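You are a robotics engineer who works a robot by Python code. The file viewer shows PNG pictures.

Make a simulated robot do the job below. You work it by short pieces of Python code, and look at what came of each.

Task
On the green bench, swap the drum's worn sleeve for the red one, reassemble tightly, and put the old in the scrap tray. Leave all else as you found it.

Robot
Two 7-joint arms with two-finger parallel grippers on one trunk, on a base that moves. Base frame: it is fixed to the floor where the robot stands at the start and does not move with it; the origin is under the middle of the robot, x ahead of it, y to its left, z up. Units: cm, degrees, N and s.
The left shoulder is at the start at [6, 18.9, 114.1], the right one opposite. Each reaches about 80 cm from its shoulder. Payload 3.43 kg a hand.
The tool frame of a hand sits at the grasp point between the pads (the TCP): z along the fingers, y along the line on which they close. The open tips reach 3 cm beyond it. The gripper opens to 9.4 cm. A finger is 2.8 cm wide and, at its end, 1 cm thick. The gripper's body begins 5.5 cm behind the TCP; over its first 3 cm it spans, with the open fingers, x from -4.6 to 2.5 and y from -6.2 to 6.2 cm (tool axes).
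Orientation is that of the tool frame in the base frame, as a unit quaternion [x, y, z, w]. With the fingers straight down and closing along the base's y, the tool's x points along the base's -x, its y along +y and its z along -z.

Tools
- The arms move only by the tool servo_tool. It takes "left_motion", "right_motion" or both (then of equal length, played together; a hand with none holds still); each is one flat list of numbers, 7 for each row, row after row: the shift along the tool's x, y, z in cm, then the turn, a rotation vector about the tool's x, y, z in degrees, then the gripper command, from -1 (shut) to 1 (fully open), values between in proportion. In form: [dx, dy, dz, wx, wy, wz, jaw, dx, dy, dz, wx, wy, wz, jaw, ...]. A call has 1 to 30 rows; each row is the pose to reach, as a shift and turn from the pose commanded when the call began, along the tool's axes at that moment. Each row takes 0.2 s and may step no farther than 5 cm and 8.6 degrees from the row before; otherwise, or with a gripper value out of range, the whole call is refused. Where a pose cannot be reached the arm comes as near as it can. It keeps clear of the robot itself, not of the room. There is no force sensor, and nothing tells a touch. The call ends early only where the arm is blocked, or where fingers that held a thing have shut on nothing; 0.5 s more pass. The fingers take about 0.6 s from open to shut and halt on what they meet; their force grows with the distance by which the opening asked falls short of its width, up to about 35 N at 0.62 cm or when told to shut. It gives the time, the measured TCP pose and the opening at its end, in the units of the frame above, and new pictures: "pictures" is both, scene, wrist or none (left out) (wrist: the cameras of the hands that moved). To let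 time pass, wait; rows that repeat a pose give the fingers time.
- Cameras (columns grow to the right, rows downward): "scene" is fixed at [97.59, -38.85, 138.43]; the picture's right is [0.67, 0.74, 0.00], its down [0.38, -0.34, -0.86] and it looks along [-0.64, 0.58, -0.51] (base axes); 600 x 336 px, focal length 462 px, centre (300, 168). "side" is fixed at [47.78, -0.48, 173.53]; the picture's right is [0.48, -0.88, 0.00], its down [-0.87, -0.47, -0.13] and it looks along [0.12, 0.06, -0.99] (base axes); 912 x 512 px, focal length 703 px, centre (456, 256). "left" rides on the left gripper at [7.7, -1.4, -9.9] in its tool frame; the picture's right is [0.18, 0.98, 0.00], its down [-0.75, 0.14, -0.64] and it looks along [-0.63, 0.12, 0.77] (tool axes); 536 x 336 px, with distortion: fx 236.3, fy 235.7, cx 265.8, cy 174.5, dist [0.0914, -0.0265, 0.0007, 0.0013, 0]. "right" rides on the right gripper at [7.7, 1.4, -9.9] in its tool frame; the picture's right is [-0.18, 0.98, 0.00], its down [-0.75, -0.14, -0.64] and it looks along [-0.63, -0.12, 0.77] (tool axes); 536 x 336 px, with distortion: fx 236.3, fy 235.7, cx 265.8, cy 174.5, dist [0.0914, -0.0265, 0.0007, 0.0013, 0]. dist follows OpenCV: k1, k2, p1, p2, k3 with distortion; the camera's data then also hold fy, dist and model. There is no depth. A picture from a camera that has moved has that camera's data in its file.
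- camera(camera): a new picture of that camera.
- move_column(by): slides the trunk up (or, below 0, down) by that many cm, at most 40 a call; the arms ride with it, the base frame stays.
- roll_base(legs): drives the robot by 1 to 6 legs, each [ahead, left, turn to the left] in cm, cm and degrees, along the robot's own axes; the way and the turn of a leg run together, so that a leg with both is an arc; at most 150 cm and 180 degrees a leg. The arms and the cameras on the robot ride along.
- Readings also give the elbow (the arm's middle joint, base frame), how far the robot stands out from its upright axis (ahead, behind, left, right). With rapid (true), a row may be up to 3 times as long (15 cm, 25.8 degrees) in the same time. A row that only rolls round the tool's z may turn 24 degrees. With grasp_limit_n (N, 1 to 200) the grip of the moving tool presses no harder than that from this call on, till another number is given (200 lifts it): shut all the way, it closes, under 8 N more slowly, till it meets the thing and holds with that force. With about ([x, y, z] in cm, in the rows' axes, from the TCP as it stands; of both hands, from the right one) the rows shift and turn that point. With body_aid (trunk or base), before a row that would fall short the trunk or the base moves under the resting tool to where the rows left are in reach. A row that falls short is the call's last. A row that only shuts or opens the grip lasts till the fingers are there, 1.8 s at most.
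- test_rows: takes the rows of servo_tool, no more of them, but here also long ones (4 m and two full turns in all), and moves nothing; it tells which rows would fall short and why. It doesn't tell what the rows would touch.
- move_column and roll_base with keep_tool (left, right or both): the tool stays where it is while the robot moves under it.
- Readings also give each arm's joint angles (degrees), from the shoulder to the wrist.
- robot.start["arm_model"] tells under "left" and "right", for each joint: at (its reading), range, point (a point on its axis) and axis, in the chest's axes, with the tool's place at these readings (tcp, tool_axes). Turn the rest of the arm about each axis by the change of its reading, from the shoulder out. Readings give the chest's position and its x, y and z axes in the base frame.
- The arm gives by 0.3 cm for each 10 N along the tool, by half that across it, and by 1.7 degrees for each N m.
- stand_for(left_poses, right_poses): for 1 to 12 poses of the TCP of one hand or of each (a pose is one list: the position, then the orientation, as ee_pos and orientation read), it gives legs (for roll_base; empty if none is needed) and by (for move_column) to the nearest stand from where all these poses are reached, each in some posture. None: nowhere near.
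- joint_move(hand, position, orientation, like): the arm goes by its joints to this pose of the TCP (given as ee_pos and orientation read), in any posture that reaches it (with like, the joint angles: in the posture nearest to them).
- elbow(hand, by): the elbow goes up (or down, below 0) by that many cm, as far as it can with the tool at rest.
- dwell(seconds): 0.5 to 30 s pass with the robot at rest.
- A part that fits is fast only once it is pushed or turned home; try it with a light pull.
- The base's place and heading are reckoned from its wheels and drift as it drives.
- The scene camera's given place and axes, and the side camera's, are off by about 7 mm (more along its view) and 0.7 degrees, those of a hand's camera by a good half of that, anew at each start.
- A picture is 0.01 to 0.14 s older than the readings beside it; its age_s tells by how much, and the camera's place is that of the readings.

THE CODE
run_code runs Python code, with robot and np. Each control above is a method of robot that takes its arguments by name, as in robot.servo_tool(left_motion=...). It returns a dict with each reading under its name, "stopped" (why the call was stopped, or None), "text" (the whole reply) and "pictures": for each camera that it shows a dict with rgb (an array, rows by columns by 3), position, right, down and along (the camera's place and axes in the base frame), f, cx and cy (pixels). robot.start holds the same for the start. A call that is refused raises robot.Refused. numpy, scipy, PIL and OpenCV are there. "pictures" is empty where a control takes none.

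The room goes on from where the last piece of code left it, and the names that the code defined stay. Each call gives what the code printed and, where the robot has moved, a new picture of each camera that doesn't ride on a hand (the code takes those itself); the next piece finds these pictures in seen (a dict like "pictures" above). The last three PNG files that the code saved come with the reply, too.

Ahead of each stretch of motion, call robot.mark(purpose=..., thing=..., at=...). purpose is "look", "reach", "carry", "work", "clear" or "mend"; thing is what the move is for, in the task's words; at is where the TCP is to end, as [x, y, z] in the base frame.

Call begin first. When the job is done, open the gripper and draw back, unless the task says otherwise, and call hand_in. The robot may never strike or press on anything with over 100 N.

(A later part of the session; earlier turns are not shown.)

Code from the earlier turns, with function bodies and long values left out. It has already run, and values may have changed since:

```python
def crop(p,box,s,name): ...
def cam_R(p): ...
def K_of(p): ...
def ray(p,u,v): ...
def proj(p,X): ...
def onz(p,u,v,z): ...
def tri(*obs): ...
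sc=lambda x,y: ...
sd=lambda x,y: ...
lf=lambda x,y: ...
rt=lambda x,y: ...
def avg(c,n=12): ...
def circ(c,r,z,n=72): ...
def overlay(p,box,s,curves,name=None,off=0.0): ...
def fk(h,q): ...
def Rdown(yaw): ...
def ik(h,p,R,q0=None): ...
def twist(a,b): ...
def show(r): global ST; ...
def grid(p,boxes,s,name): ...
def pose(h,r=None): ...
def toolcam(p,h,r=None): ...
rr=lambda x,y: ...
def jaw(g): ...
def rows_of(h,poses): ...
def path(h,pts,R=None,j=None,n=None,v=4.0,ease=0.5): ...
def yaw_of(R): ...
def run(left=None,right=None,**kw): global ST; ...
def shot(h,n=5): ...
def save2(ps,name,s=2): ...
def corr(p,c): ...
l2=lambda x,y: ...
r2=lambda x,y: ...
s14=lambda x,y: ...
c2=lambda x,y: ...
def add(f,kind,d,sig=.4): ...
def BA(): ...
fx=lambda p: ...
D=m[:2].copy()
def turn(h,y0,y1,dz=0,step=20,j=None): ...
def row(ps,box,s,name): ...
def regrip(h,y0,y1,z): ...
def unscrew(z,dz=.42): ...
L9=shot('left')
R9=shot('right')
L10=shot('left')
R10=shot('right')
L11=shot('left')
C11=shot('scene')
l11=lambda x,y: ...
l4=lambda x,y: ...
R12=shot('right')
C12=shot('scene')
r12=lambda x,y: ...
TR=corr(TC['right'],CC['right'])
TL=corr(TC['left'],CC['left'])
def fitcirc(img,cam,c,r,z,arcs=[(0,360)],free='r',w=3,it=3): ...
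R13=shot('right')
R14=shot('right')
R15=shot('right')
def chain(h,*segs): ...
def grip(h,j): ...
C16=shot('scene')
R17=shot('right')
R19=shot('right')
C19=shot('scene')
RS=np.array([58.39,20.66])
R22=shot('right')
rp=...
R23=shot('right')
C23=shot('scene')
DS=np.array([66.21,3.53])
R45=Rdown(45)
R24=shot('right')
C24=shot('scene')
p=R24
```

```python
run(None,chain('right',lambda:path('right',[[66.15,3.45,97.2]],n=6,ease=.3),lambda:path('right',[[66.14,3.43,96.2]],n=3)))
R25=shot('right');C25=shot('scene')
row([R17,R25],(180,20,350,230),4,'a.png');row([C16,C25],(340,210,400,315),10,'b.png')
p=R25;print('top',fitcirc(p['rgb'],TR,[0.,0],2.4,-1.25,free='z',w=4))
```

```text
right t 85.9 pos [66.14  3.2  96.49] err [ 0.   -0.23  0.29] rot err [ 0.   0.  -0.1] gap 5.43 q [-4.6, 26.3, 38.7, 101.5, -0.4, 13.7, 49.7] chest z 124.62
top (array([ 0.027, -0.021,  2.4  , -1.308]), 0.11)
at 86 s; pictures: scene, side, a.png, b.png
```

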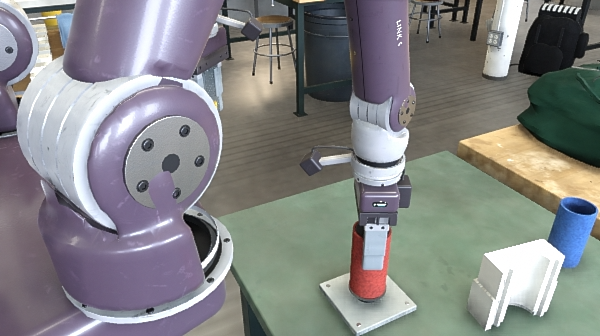

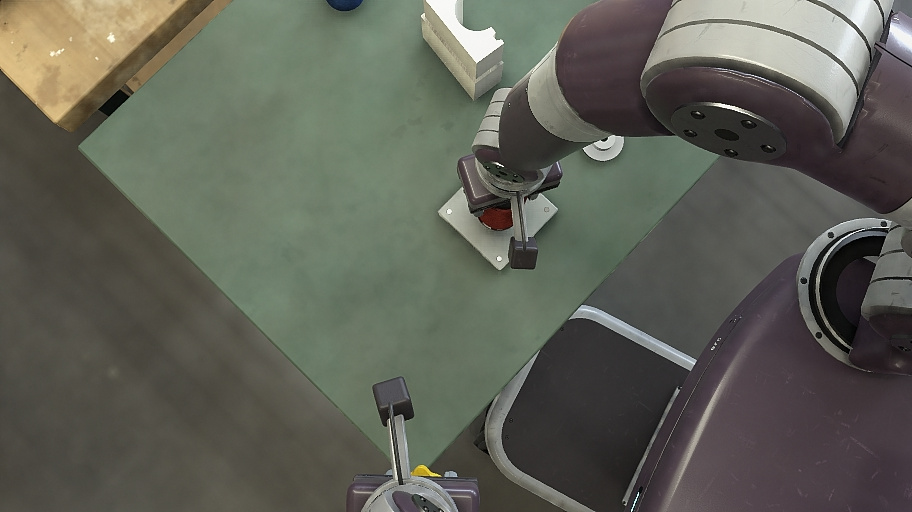

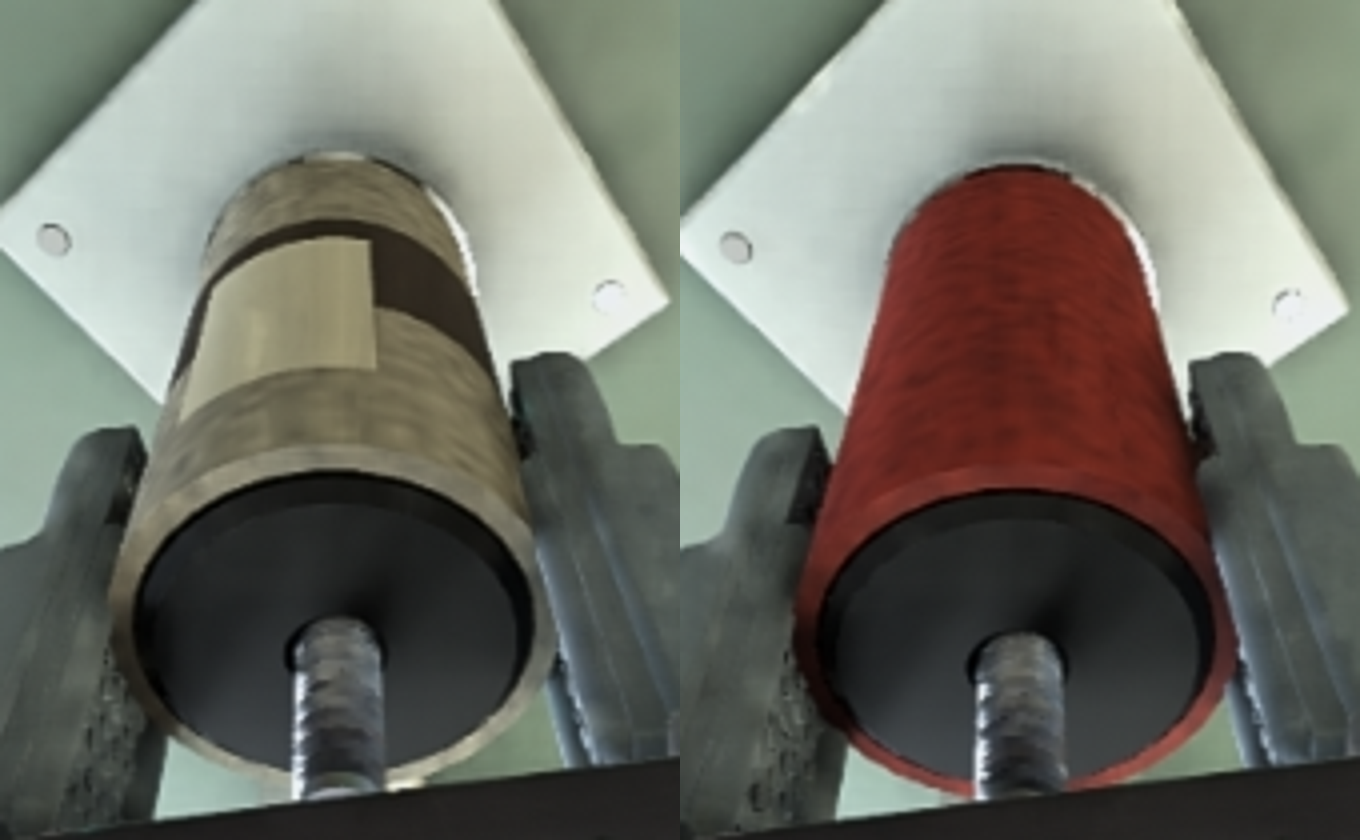

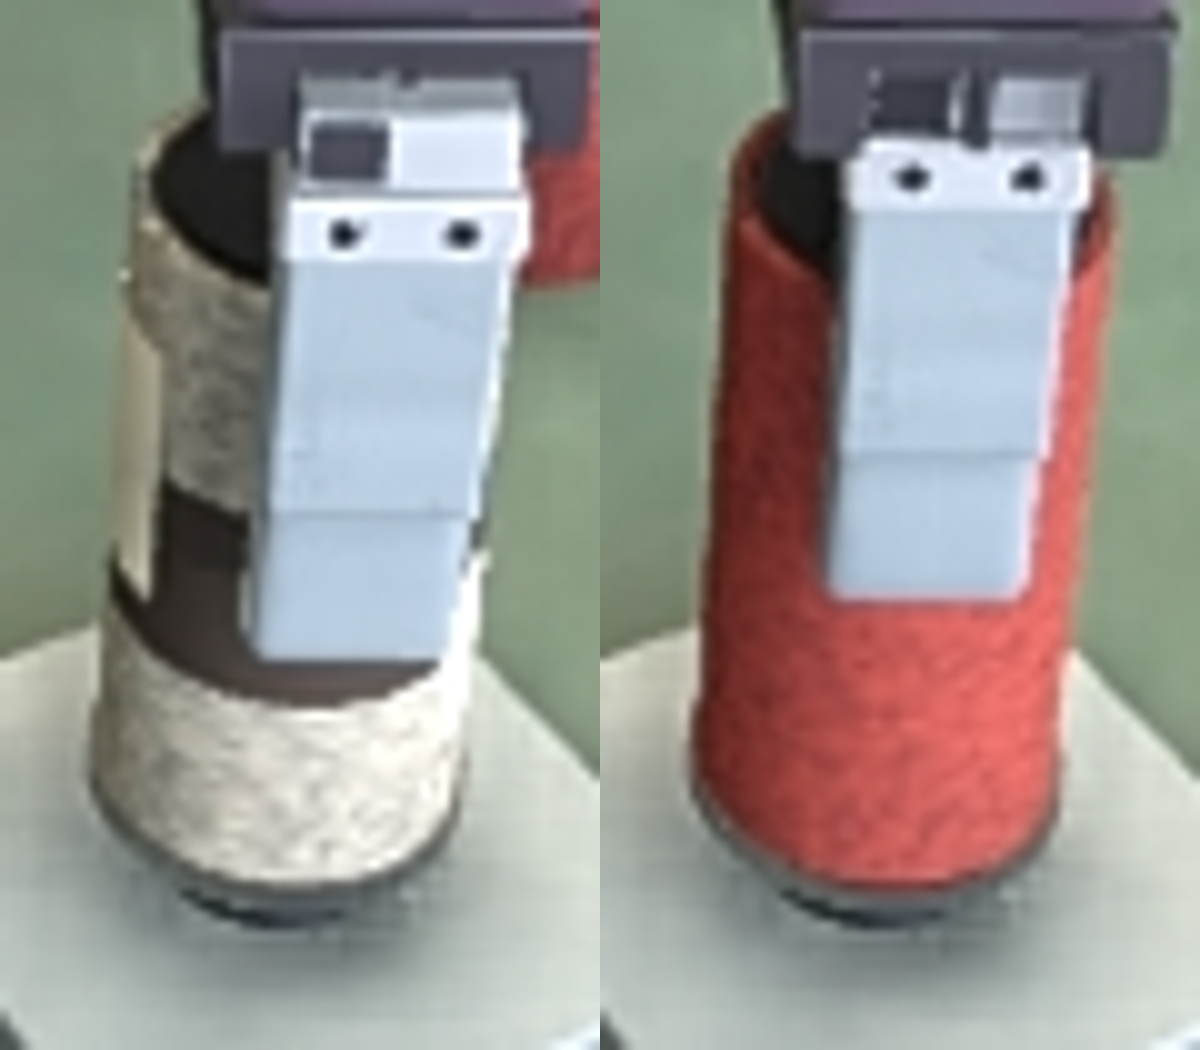

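```python
robot.mark(purpose='reach',thing="drum's washer",at=[81,-4,87.35])
rp=chain('right',lambda:grip('right',jaw(7.4)),lambda:path('right',[[66.14,3.43,103.8],[69,2,105.8],[76,-1.5,104.5],[80.7,-3.85,97],[81,-4,91]],n=12),lambda:path('right',[[81,-4,87.4]],j=jaw(5),n=4))
run(None,rp)
R26=shot('right')
row([R13,R26],(190,0,350,200),4,'a.png')
for p in(R13,R14,R15,R26):print(fitcirc(p['rgb'],TR,[0.1,0],2.8,3.25,free='',w=4,arcs=[(-40,40),(150,210)]),fitcirc(p['rgb'],TR,[0.1,0],.57,2.25,free='r',w=3))
print(fitcirc(R26['rgb'],TR,[0.1,0],2.8,3.25,free='z',w=4,arcs=[(-55,55),(130,230)]))
```

```text
right t 90.1 pos [81.23 -4.2  87.36] err [ 0.23 -0.2  -0.04] rot err [-0.1  0.1 -0.1] gap 5.02 q [26.3, 31.9, 56.2, 91.5, -3.3, 0.5, 21.7] chest z 124.4
(array([ 0.07 , -0.042,  2.8  ,  3.25 ]), 0.25) (array([ 0.049, -0.033,  0.576,  2.25 ]), 0.32)
(array([ 0.211, -0.009,  2.8  ,  3.25 ]), 0.28) (array([ 0.065, -0.045,  0.549,  2.25 ]), 0.09)
(array([ 0.072, -0.047,  2.8  ,  3.25 ]), 0.2) (array([ 0.059, -0.048,  0.546,  2.25 ]), 0.03)
(array([ 0.208, -0.076,  2.8  ,  3.25 ]), 0.1) (array([ 0.198, -0.078,  0.541,  2.25 ]), 0.09)
(array([ 0.216, -0.076,  2.8  ,  3.234]), 0.1)
at 90 s; pictures: scene, side, a.png
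```

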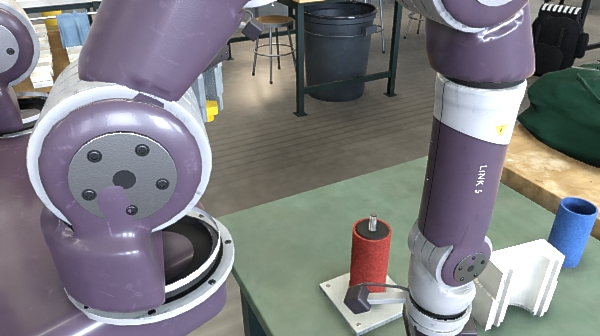

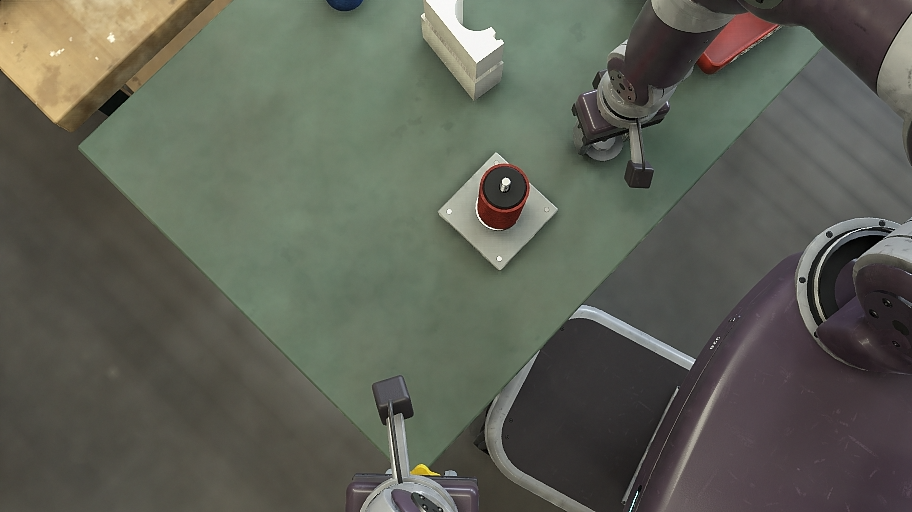

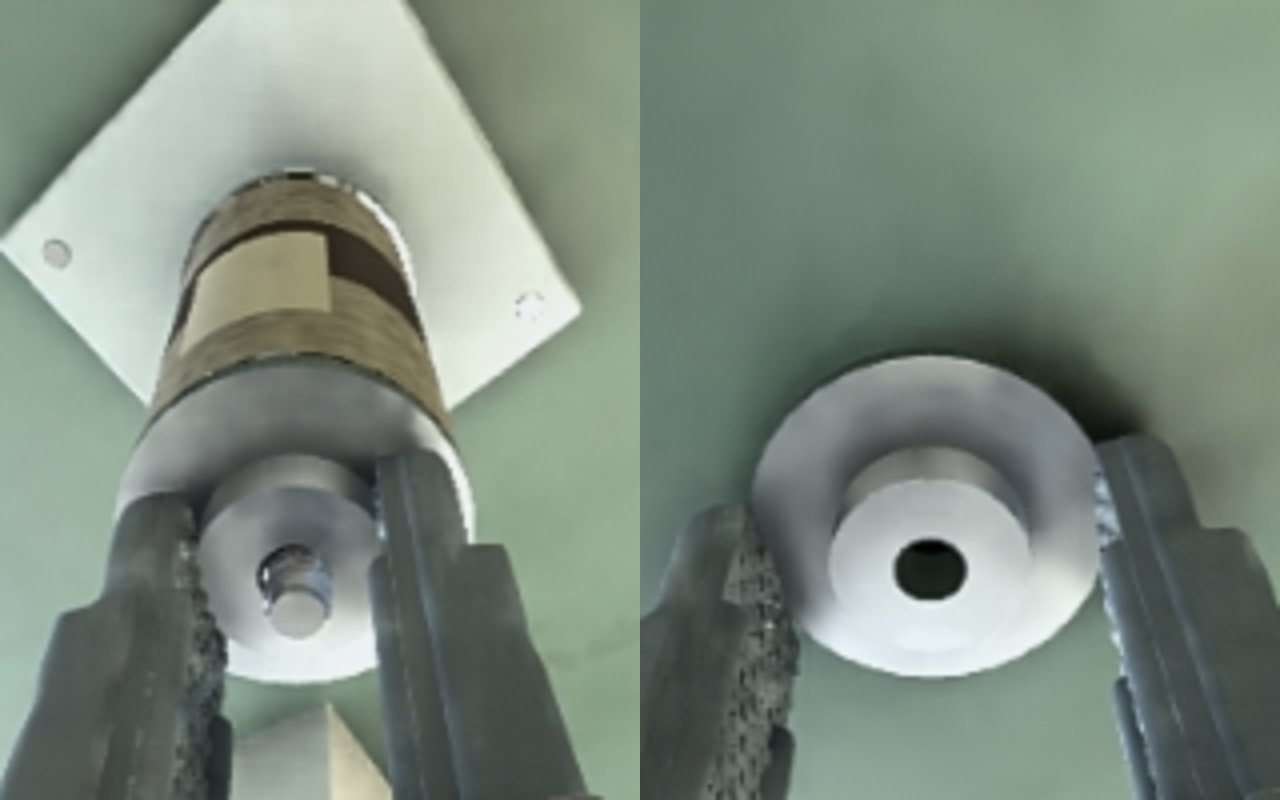

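```python
run(None,[(np.array([80.92,-4.1,87.4]),R45,-1)],grasp_limit_n=200)
robot.mark(purpose='carry',thing="drum's washer",at=[66.28,3.52,101.3])
rp=path('right',[[80.9,-4.1,92],[79,-3,101.5],[72,0.6,106.8],[67,3.2,106.3],[66.28,3.52,104.1]],n=12,ease=.7)
run(None,rp)
R27=shot('right');C27=shot('scene')
row([R14,R27],(190,0,350,200),4,'a.png');row([C12,C27],(345,195,405,255),11,'b.png')
for n_,p,z in(('R12',R12,104.14),('R13',R13,101.47),('R14',R14,105.65),('now',R27,104.22)):
    print(n_,'hole',fitcirc(p['rgb'],TR,[0.1,0],.55,2.25,free='r',w=3),'flange',fitcirc(p['rgb'],TR,[0.,0],2.69,z-87.0,arcs=[(-60,60)],free='',w=3),'rim',fitcirc(p['rgb'],TR,[0.,0],2.4,z-97.78,arcs=[(-35,35)],free='',w=2))
Cx=fx(C27)
print('scene: seated',fitcirc(C11['rgb'],Cx,[66.2,3.3],2.8,98.3,arcs=[(150,215),(35,110)],free='',w=2),'now',fitcirc(C27['rgb'],Cx,[66.2,3.3],2.8,101.0,arcs=[(175,215),(35,80)],free='',w=2))
```

```text
right t 90.9 pos [80.92 -4.2  87.41] err [ 0.   -0.1   0.01] rot err [-0.3  0.1 -0.1] gap 2.69 q [26.0, 32.0, 56.1, 91.6, -3.1, 0.5, 21.8] chest z 124.39
right t 93.7 pos [ 66.47   3.38 104.19] err [ 0.19 -0.14  0.09] rot err [-0.1  0.1 -0.1] gap 2.69 q [-4.2, 11.7, 39.7, 102.7, 0.0, 26.0, 48.9] chest z 124.75
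R12 hole (array([-0.023, -0.031,  0.48 ,  2.25 ]), 0.66) flange (array([ 0.14 , -0.127,  2.69 , 17.14 ]), 0.17) rim (array([ 0.105, -0.089,  2.4  ,  6.36 ]), 0.24)
R13 hole (array([ 0.05 , -0.033,  0.576,  2.25 ]), 0.32) flange (array([ 0.343, -0.086,  2.69 , 14.47 ]), 0.21) rim (array([-0.107,  0.153,  2.4  ,  3.69 ]), 0.54)
R14 hole (array([ 0.065, -0.045,  0.549,  2.25 ]), 0.08) flange (array([ 0.415,  0.048,  2.69 , 18.65 ]), 0.23) rim (array([0.197, 0.113, 2.4  , 7.87 ]), 0.05)
now hole (array([ 0.166, -0.041,  0.548,  2.25 ]), 0.01) flange (array([ 0.329, -0.111,  2.69 , 17.22 ]), 0.83) rim (array([-0.135, -0.06 ,  2.4  ,  6.44 ]), 0.22)
scene: seated (array([66.296,  3.24 ,  2.8  , 98.3  ]), 0.09) now (array([ 66.693,   2.578,   2.8  , 101.   ]), 0.34)
at 94 s; pictures: scene, side, a.png, b.png
```

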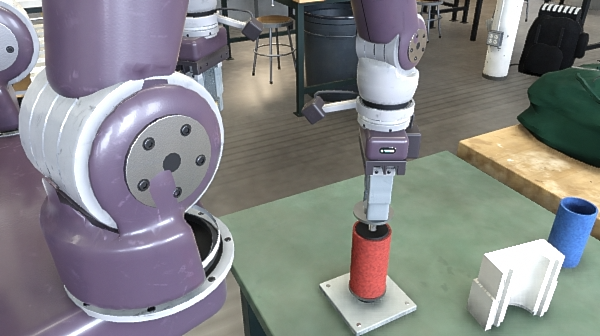

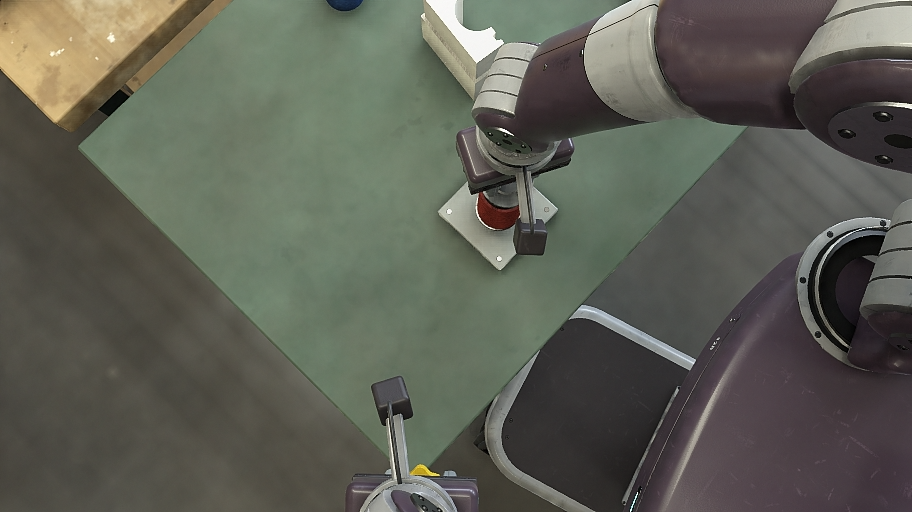

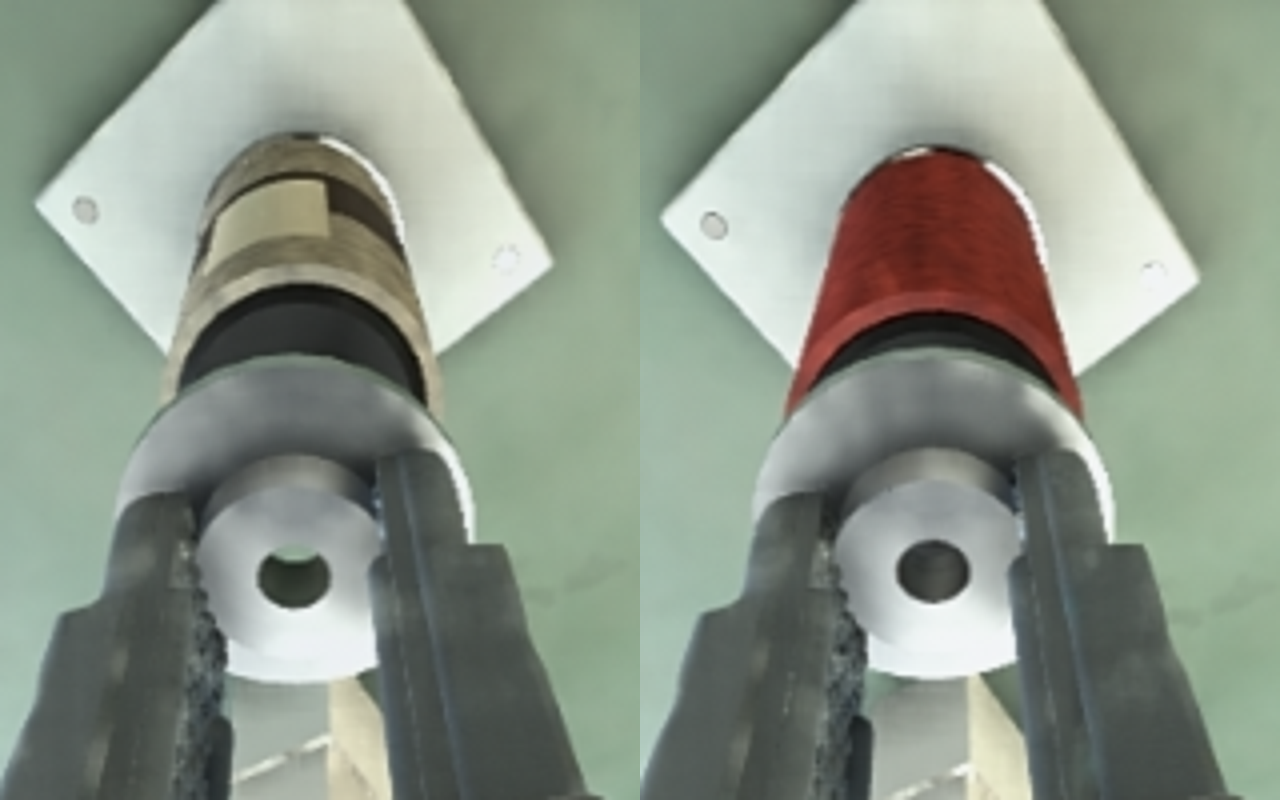

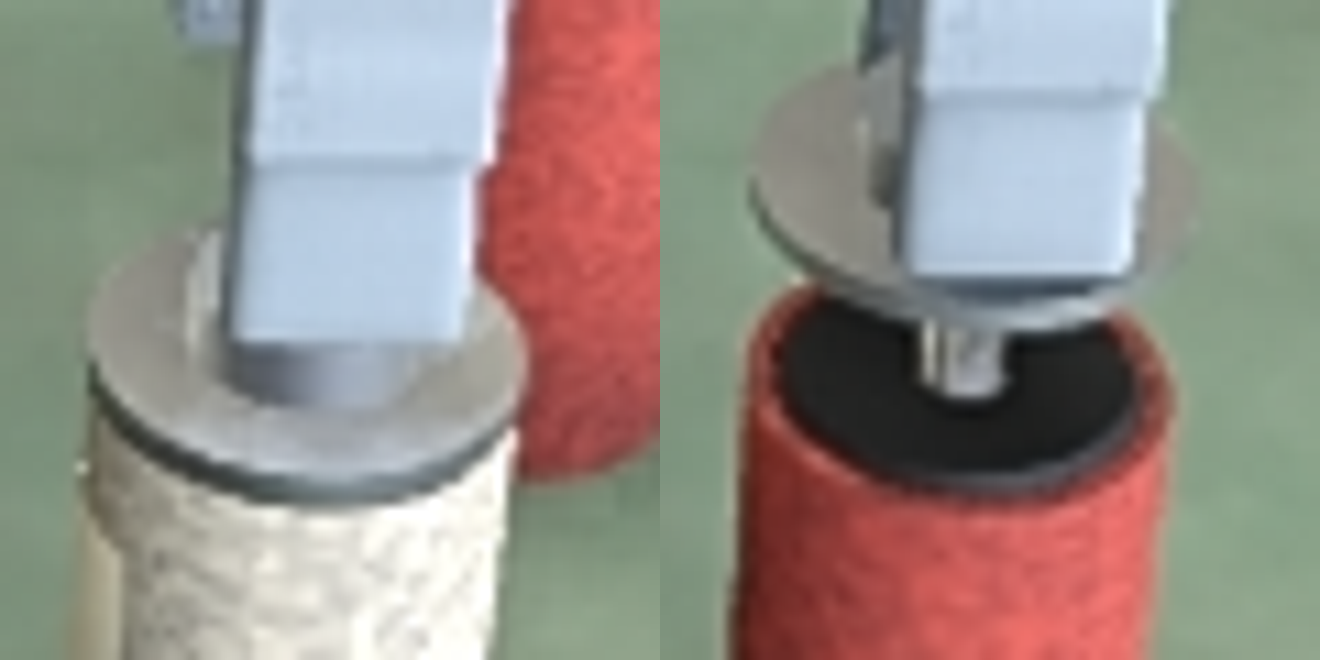

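```python
DW=np.array([66.33,3.57])
run(None,[(np.array([DW[0],DW[1],z]),R45,-1) for z in(103.85,103.5,103.15,102.8)])
R28=shot('right');C28=shot('scene')
row([R27,R28],(210,70,320,200),6,'a.png');row([C27,C28],(345,195,405,255),11,'b.png')
```

```text
right t 94.9 pos [ 66.4    3.39 103.07] err [ 0.07 -0.18  0.27] rot err [-0.1 -0.   0. ] gap 2.69 q [-4.3, 13.2, 40.6, 102.0, -0.2, 24.1, 49.2] chest z 124.75
at 95 s; pictures: scene, side, a.png, b.png
```

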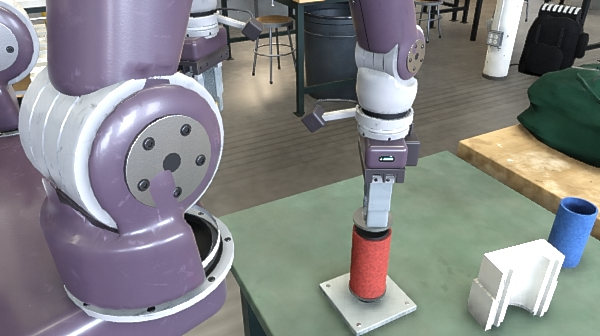

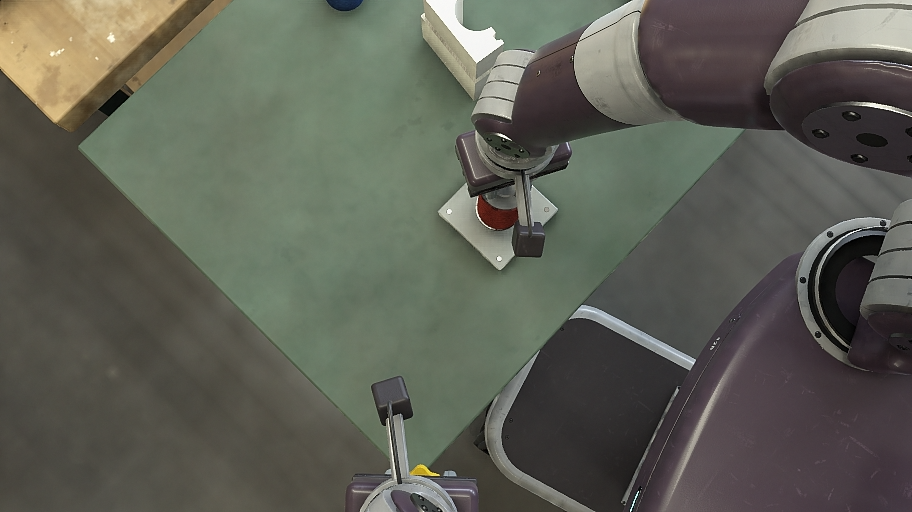

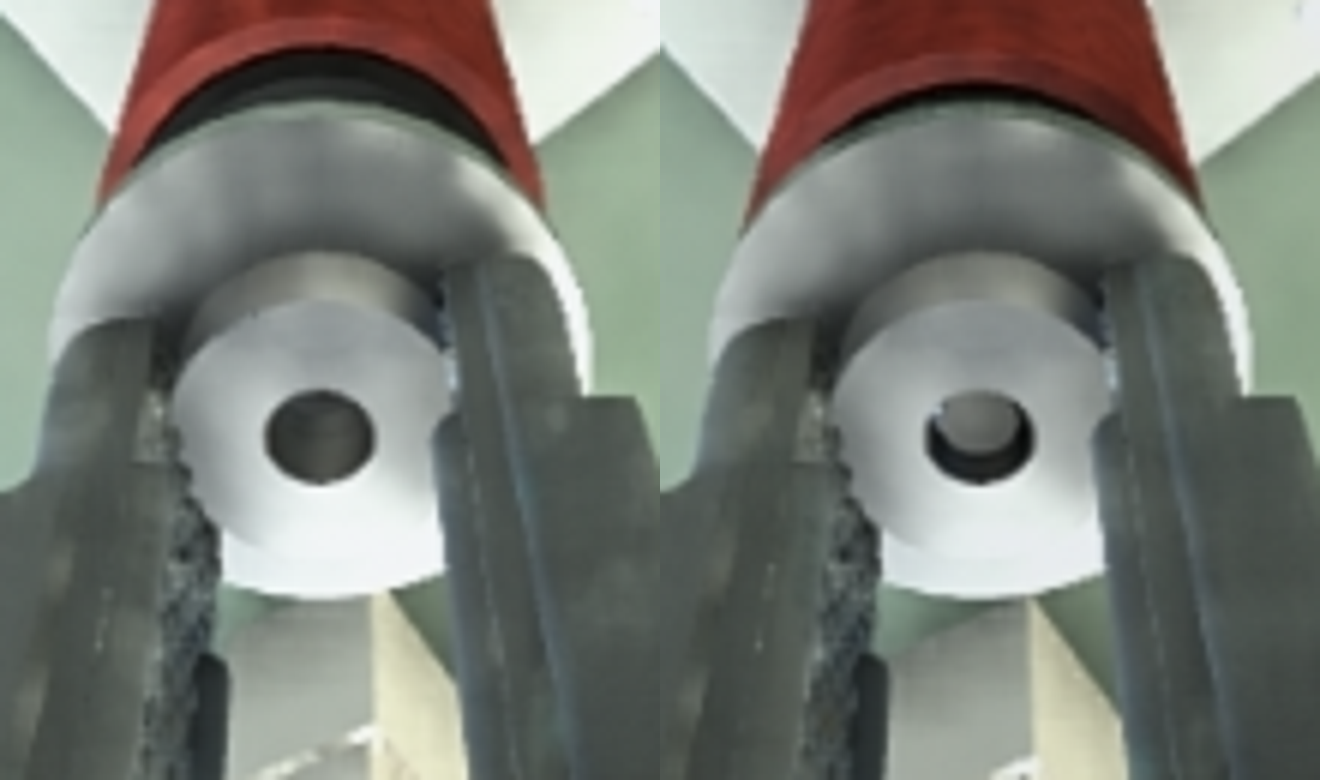

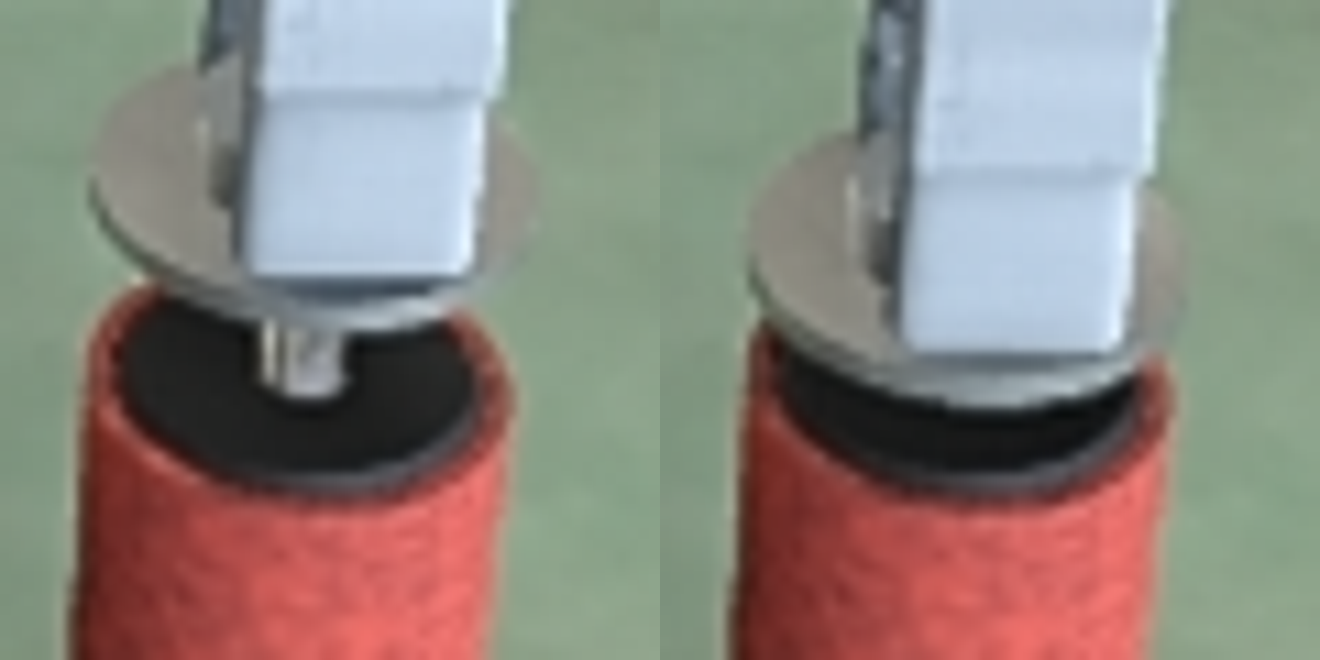

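```python
run(None,[(np.array([DW[0],DW[1],z]),R45,-1) for z in(102.2,101.6,101.25)])
R29=shot('right');C29=shot('scene')
row([R13,R29],(210,70,320,200),6,'a.png');row([C12,C29],(345,195,405,255),11,'b.png')
```

```text
right t 95.8 pos [ 66.37   3.39 101.43] err [ 0.04 -0.18  0.18] rot err [-0.1  0.1  0. ] gap 2.69 q [-4.1, 15.3, 41.7, 101.1, 0.1, 21.9, 48.7] chest z 124.75
at 96 s; pictures: scene, side, a.png, b.png
```

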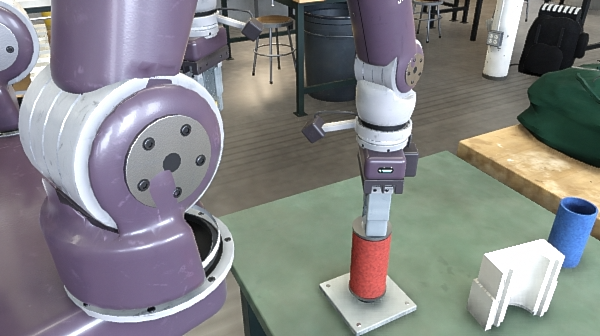

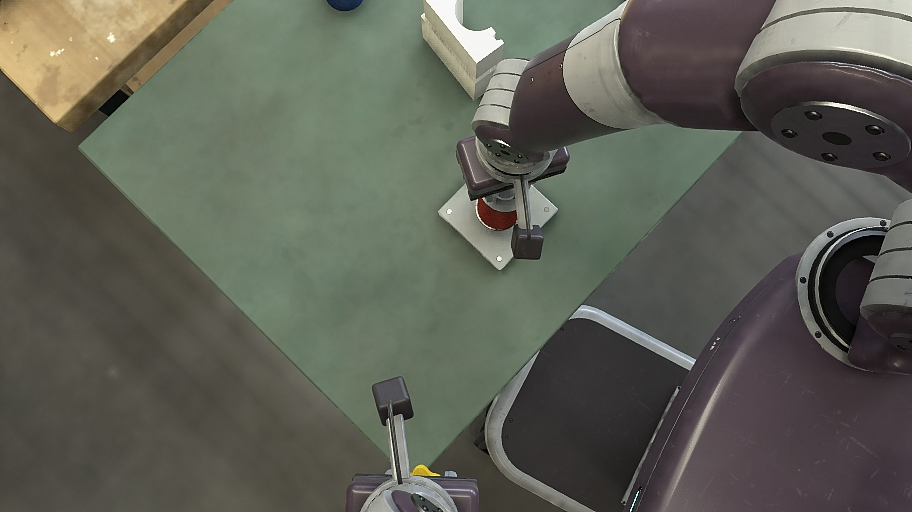

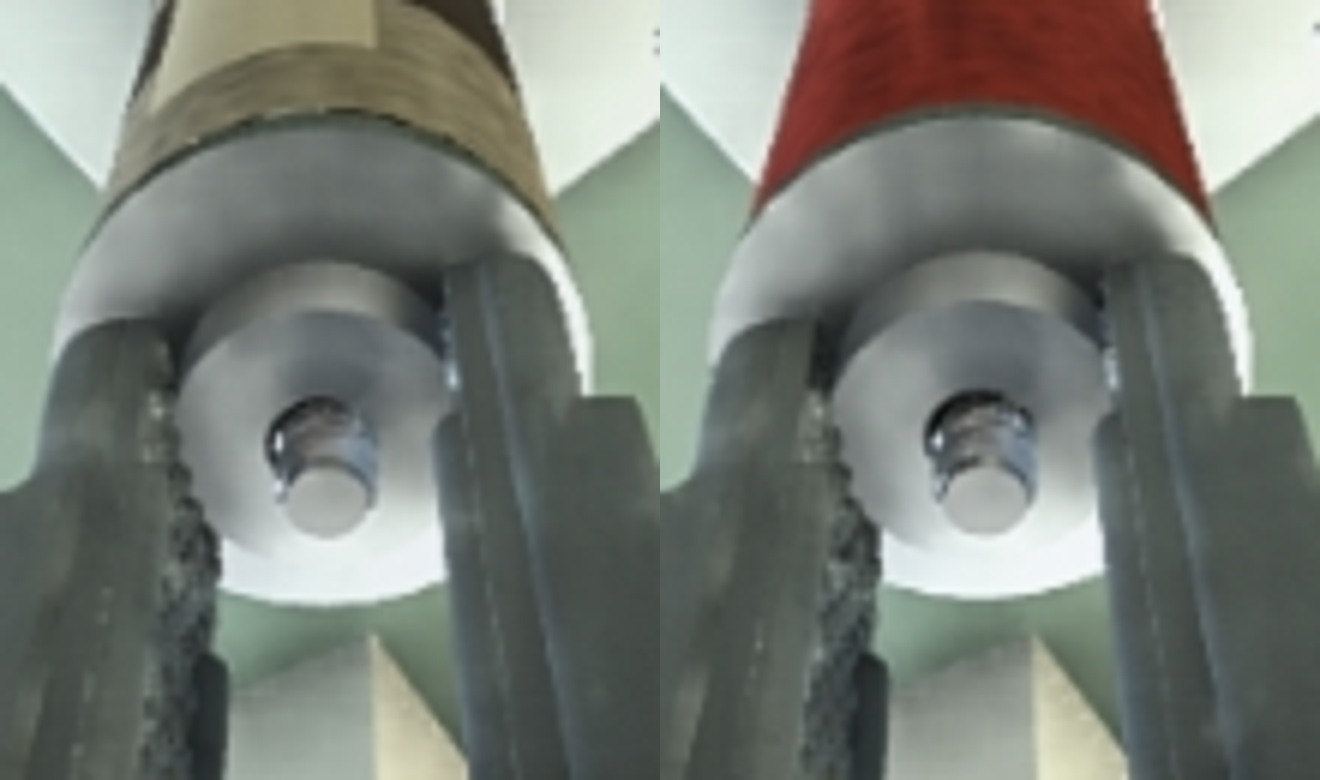

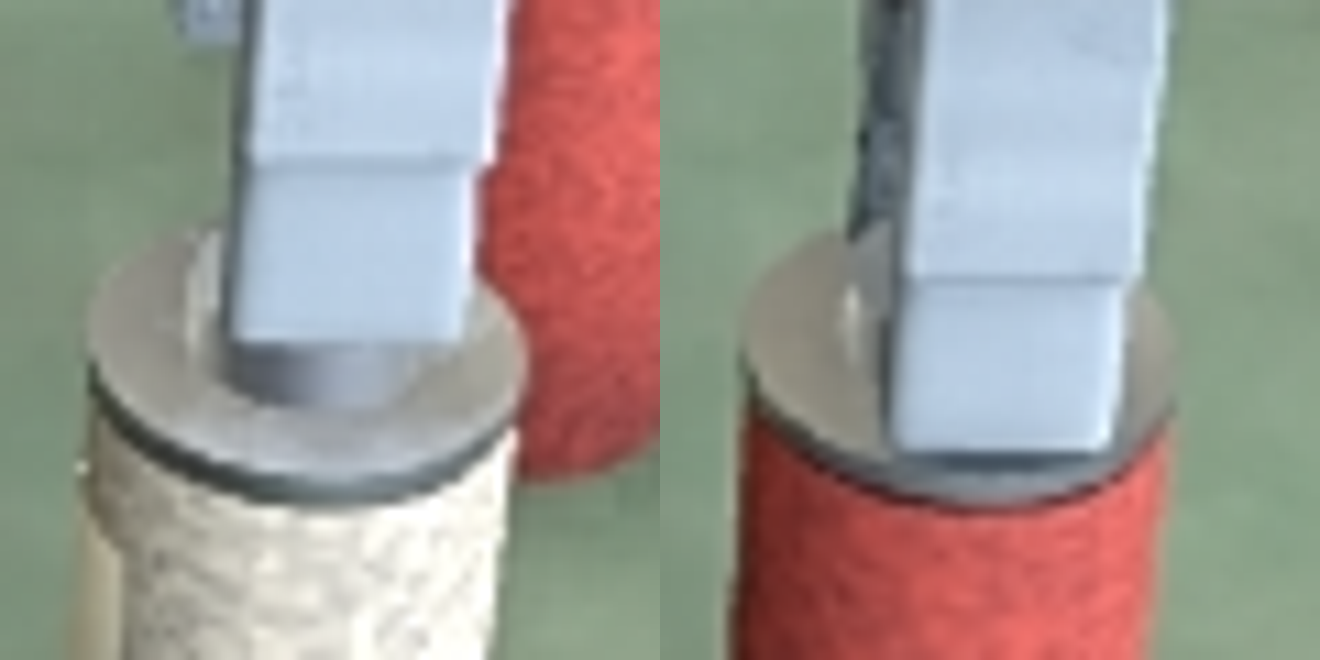

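```python
rp=chain('right',lambda:grip('right',jaw(5.5)),lambda:path('right',[[DW[0],DW[1],105],[72,1.3,111],[88,-5,116]],Rdown(90),1,n=11))
lp=grip('left',-1)*4+path('left',[[56,1.2,110.5],[65,3.05,108.2],[D[0],D[1],104.6]],n=14,ease=.8)
rp+=[rp[-1]]*(len(lp)-len(rp))
print(robot.test_rows(left_motion=rows_of('left',lp),right_motion=rows_of('right',rp))['text'],[round(float(np.linalg.norm((a[0]-b[0])[:2]))) for a,b in zip(lp,rp)])
robot.mark(purpose='carry',thing="drum's knob",at=[D[0],D[1],103.6])
run(lp,rp)
L30=shot('left');R30=shot('right');C30=shot('scene')
row([L10,L30],(190,0,350,200),4,'a.png');row([R10,R30],(420,60,520,150),7,'c.png')
for n_,p,z in(('L9',L9,103.5),('L10',L10,104.2),('L11',L11,109.45),('now',L30,104.55)):
    print(n_,fitcirc(p['rgb'],TL,[0.,0],2.8,z-98.3,arcs=[(-60,60)],free='',w=2),fitcirc(p['rgb'],TL,[0.,0],1.5,z-99.3,arcs=[(-50,50)],free='',w=2))
```

```text
every row is in reach [31, 31, 31, 32, 34, 35, 35, 36, 35, 35, 34, 33, 29, 26, 25, 24, 23, 23]
left t 100.9 pos [ 66.18   3.17 104.6 ] err [-0.   -0.13  0.  ] rot err [-0.1  0.1 -0.1] gap 4.05 q [-47.2, 39.5, 23.0, 71.2, -0.1, 46.4, 163.4] chest z 124.7
right t 100.9 pos [ 88.01  -5.34 116.11] err [ 0.01 -0.34  0.11] rot err [0.  0.2 0.2] gap 9.15 q [38.6, -3.4, 29.3, 109.0, 0.1, 45.1, -39.0] chest z 124.7
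L9 (array([-0.064, -0.014,  2.8  ,  5.2  ]), 0.26) (array([-0.163,  0.009,  1.5  ,  4.2  ]), 0.16)
L10 (array([-0.047,  0.067,  2.8  ,  5.9  ]), 0.13) (array([-0.162,  0.111,  1.5  ,  4.9  ]), 0.09)
L11 (array([ 0.125,  0.042,  2.8  , 11.15 ]), 0.19) (array([ 0.139,  0.029,  1.5  , 10.15 ]), 0.1)
now (array([0.051, 0.036, 2.8  , 6.25 ]), 0.09) (array([0.054, 0.036, 1.5  , 5.25 ]), 0.11)
at 101 s; pictures: scene, side, a.png, c.png
```

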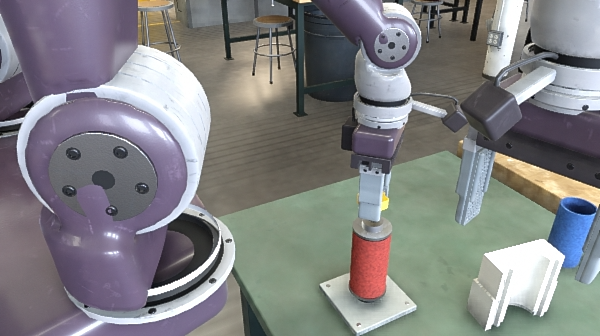

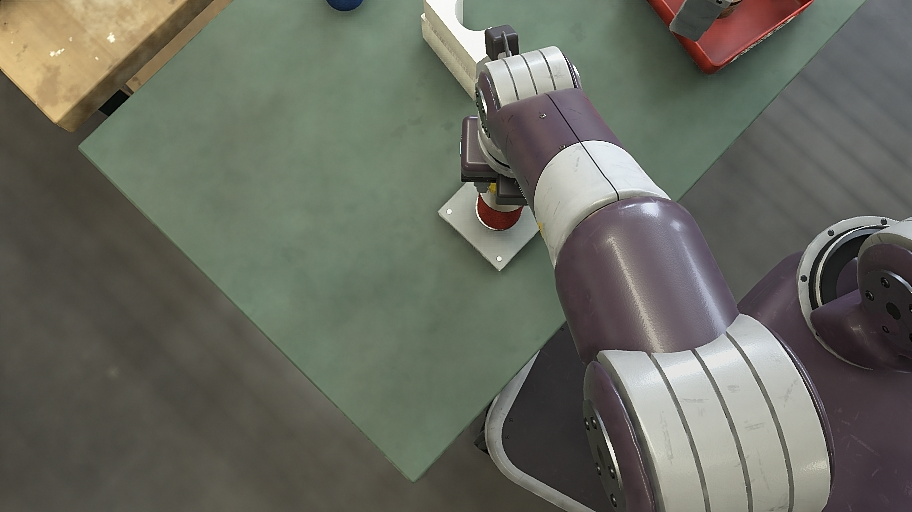

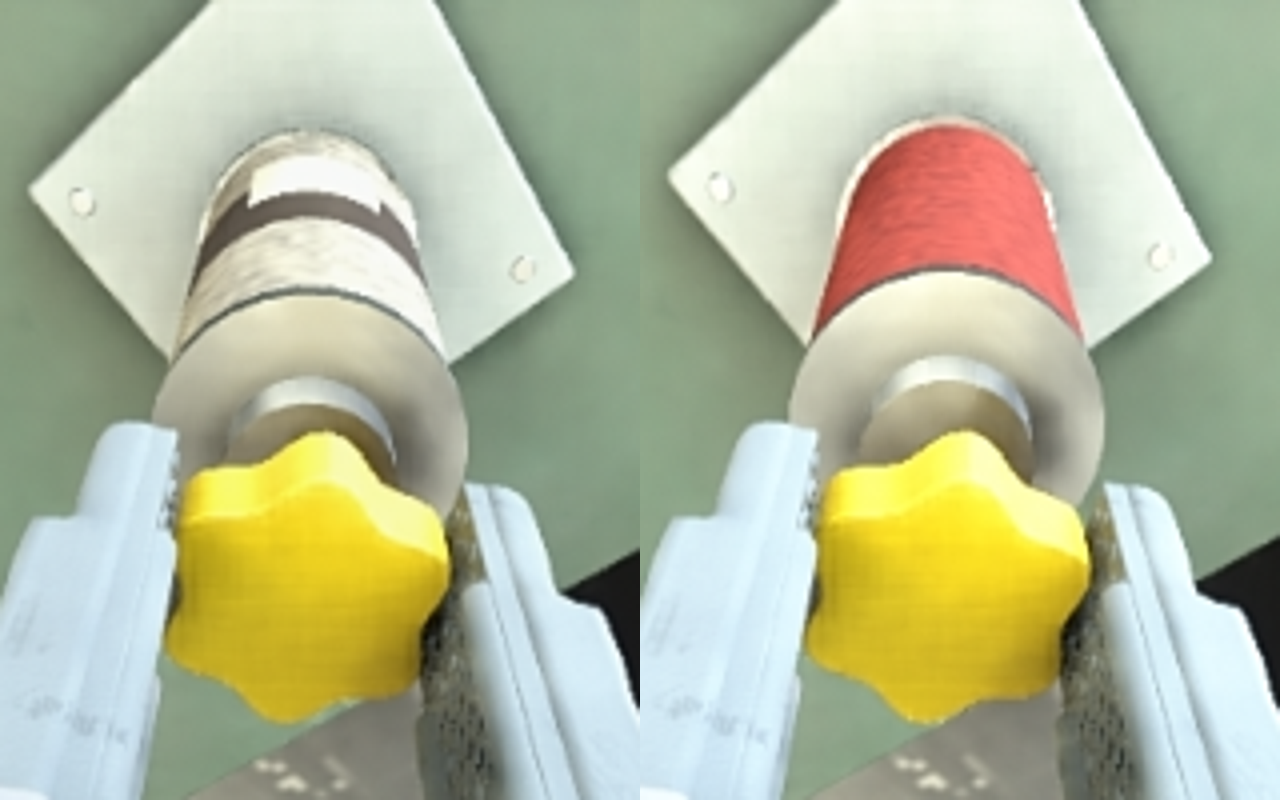

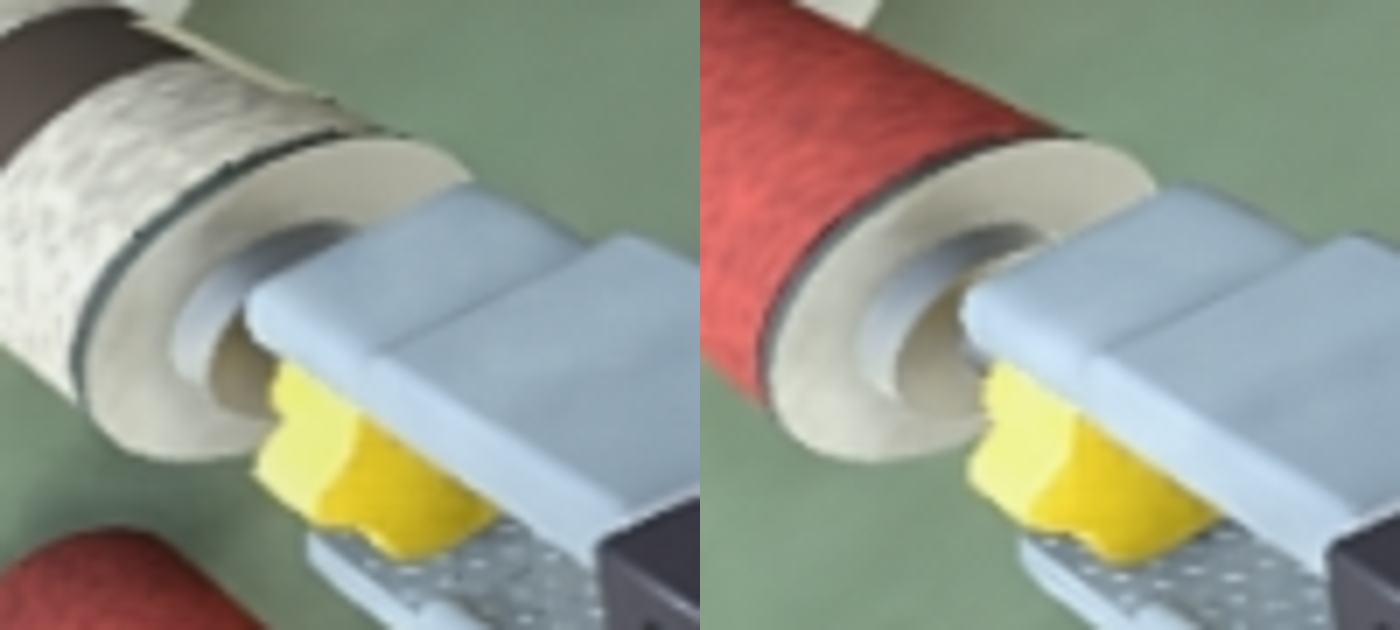

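```python
DK=np.array([66.28,3.37]);R206=Rdown(206)
run([(np.array([DK[0],DK[1],z]),R206,-1) for z in(104.25,103.9,103.6,103.4)])
L31=shot('left');R31=shot('right')
row([L9,L31],(190,0,350,200),4,'a.png');row([R9,R31],(420,60,520,150),7,'c.png')
```

```text
left t 102.2 pos [ 66.32   3.34 103.77] err [ 0.04 -0.03  0.37] rot err [ 0.  -0.1  0. ] gap 4.05 q [-47.2, 40.7, 23.1, 70.3, 0.0, 45.7, 163.3] chest z 124.69
at 102 s; pictures: scene, side, a.png, c.png
```

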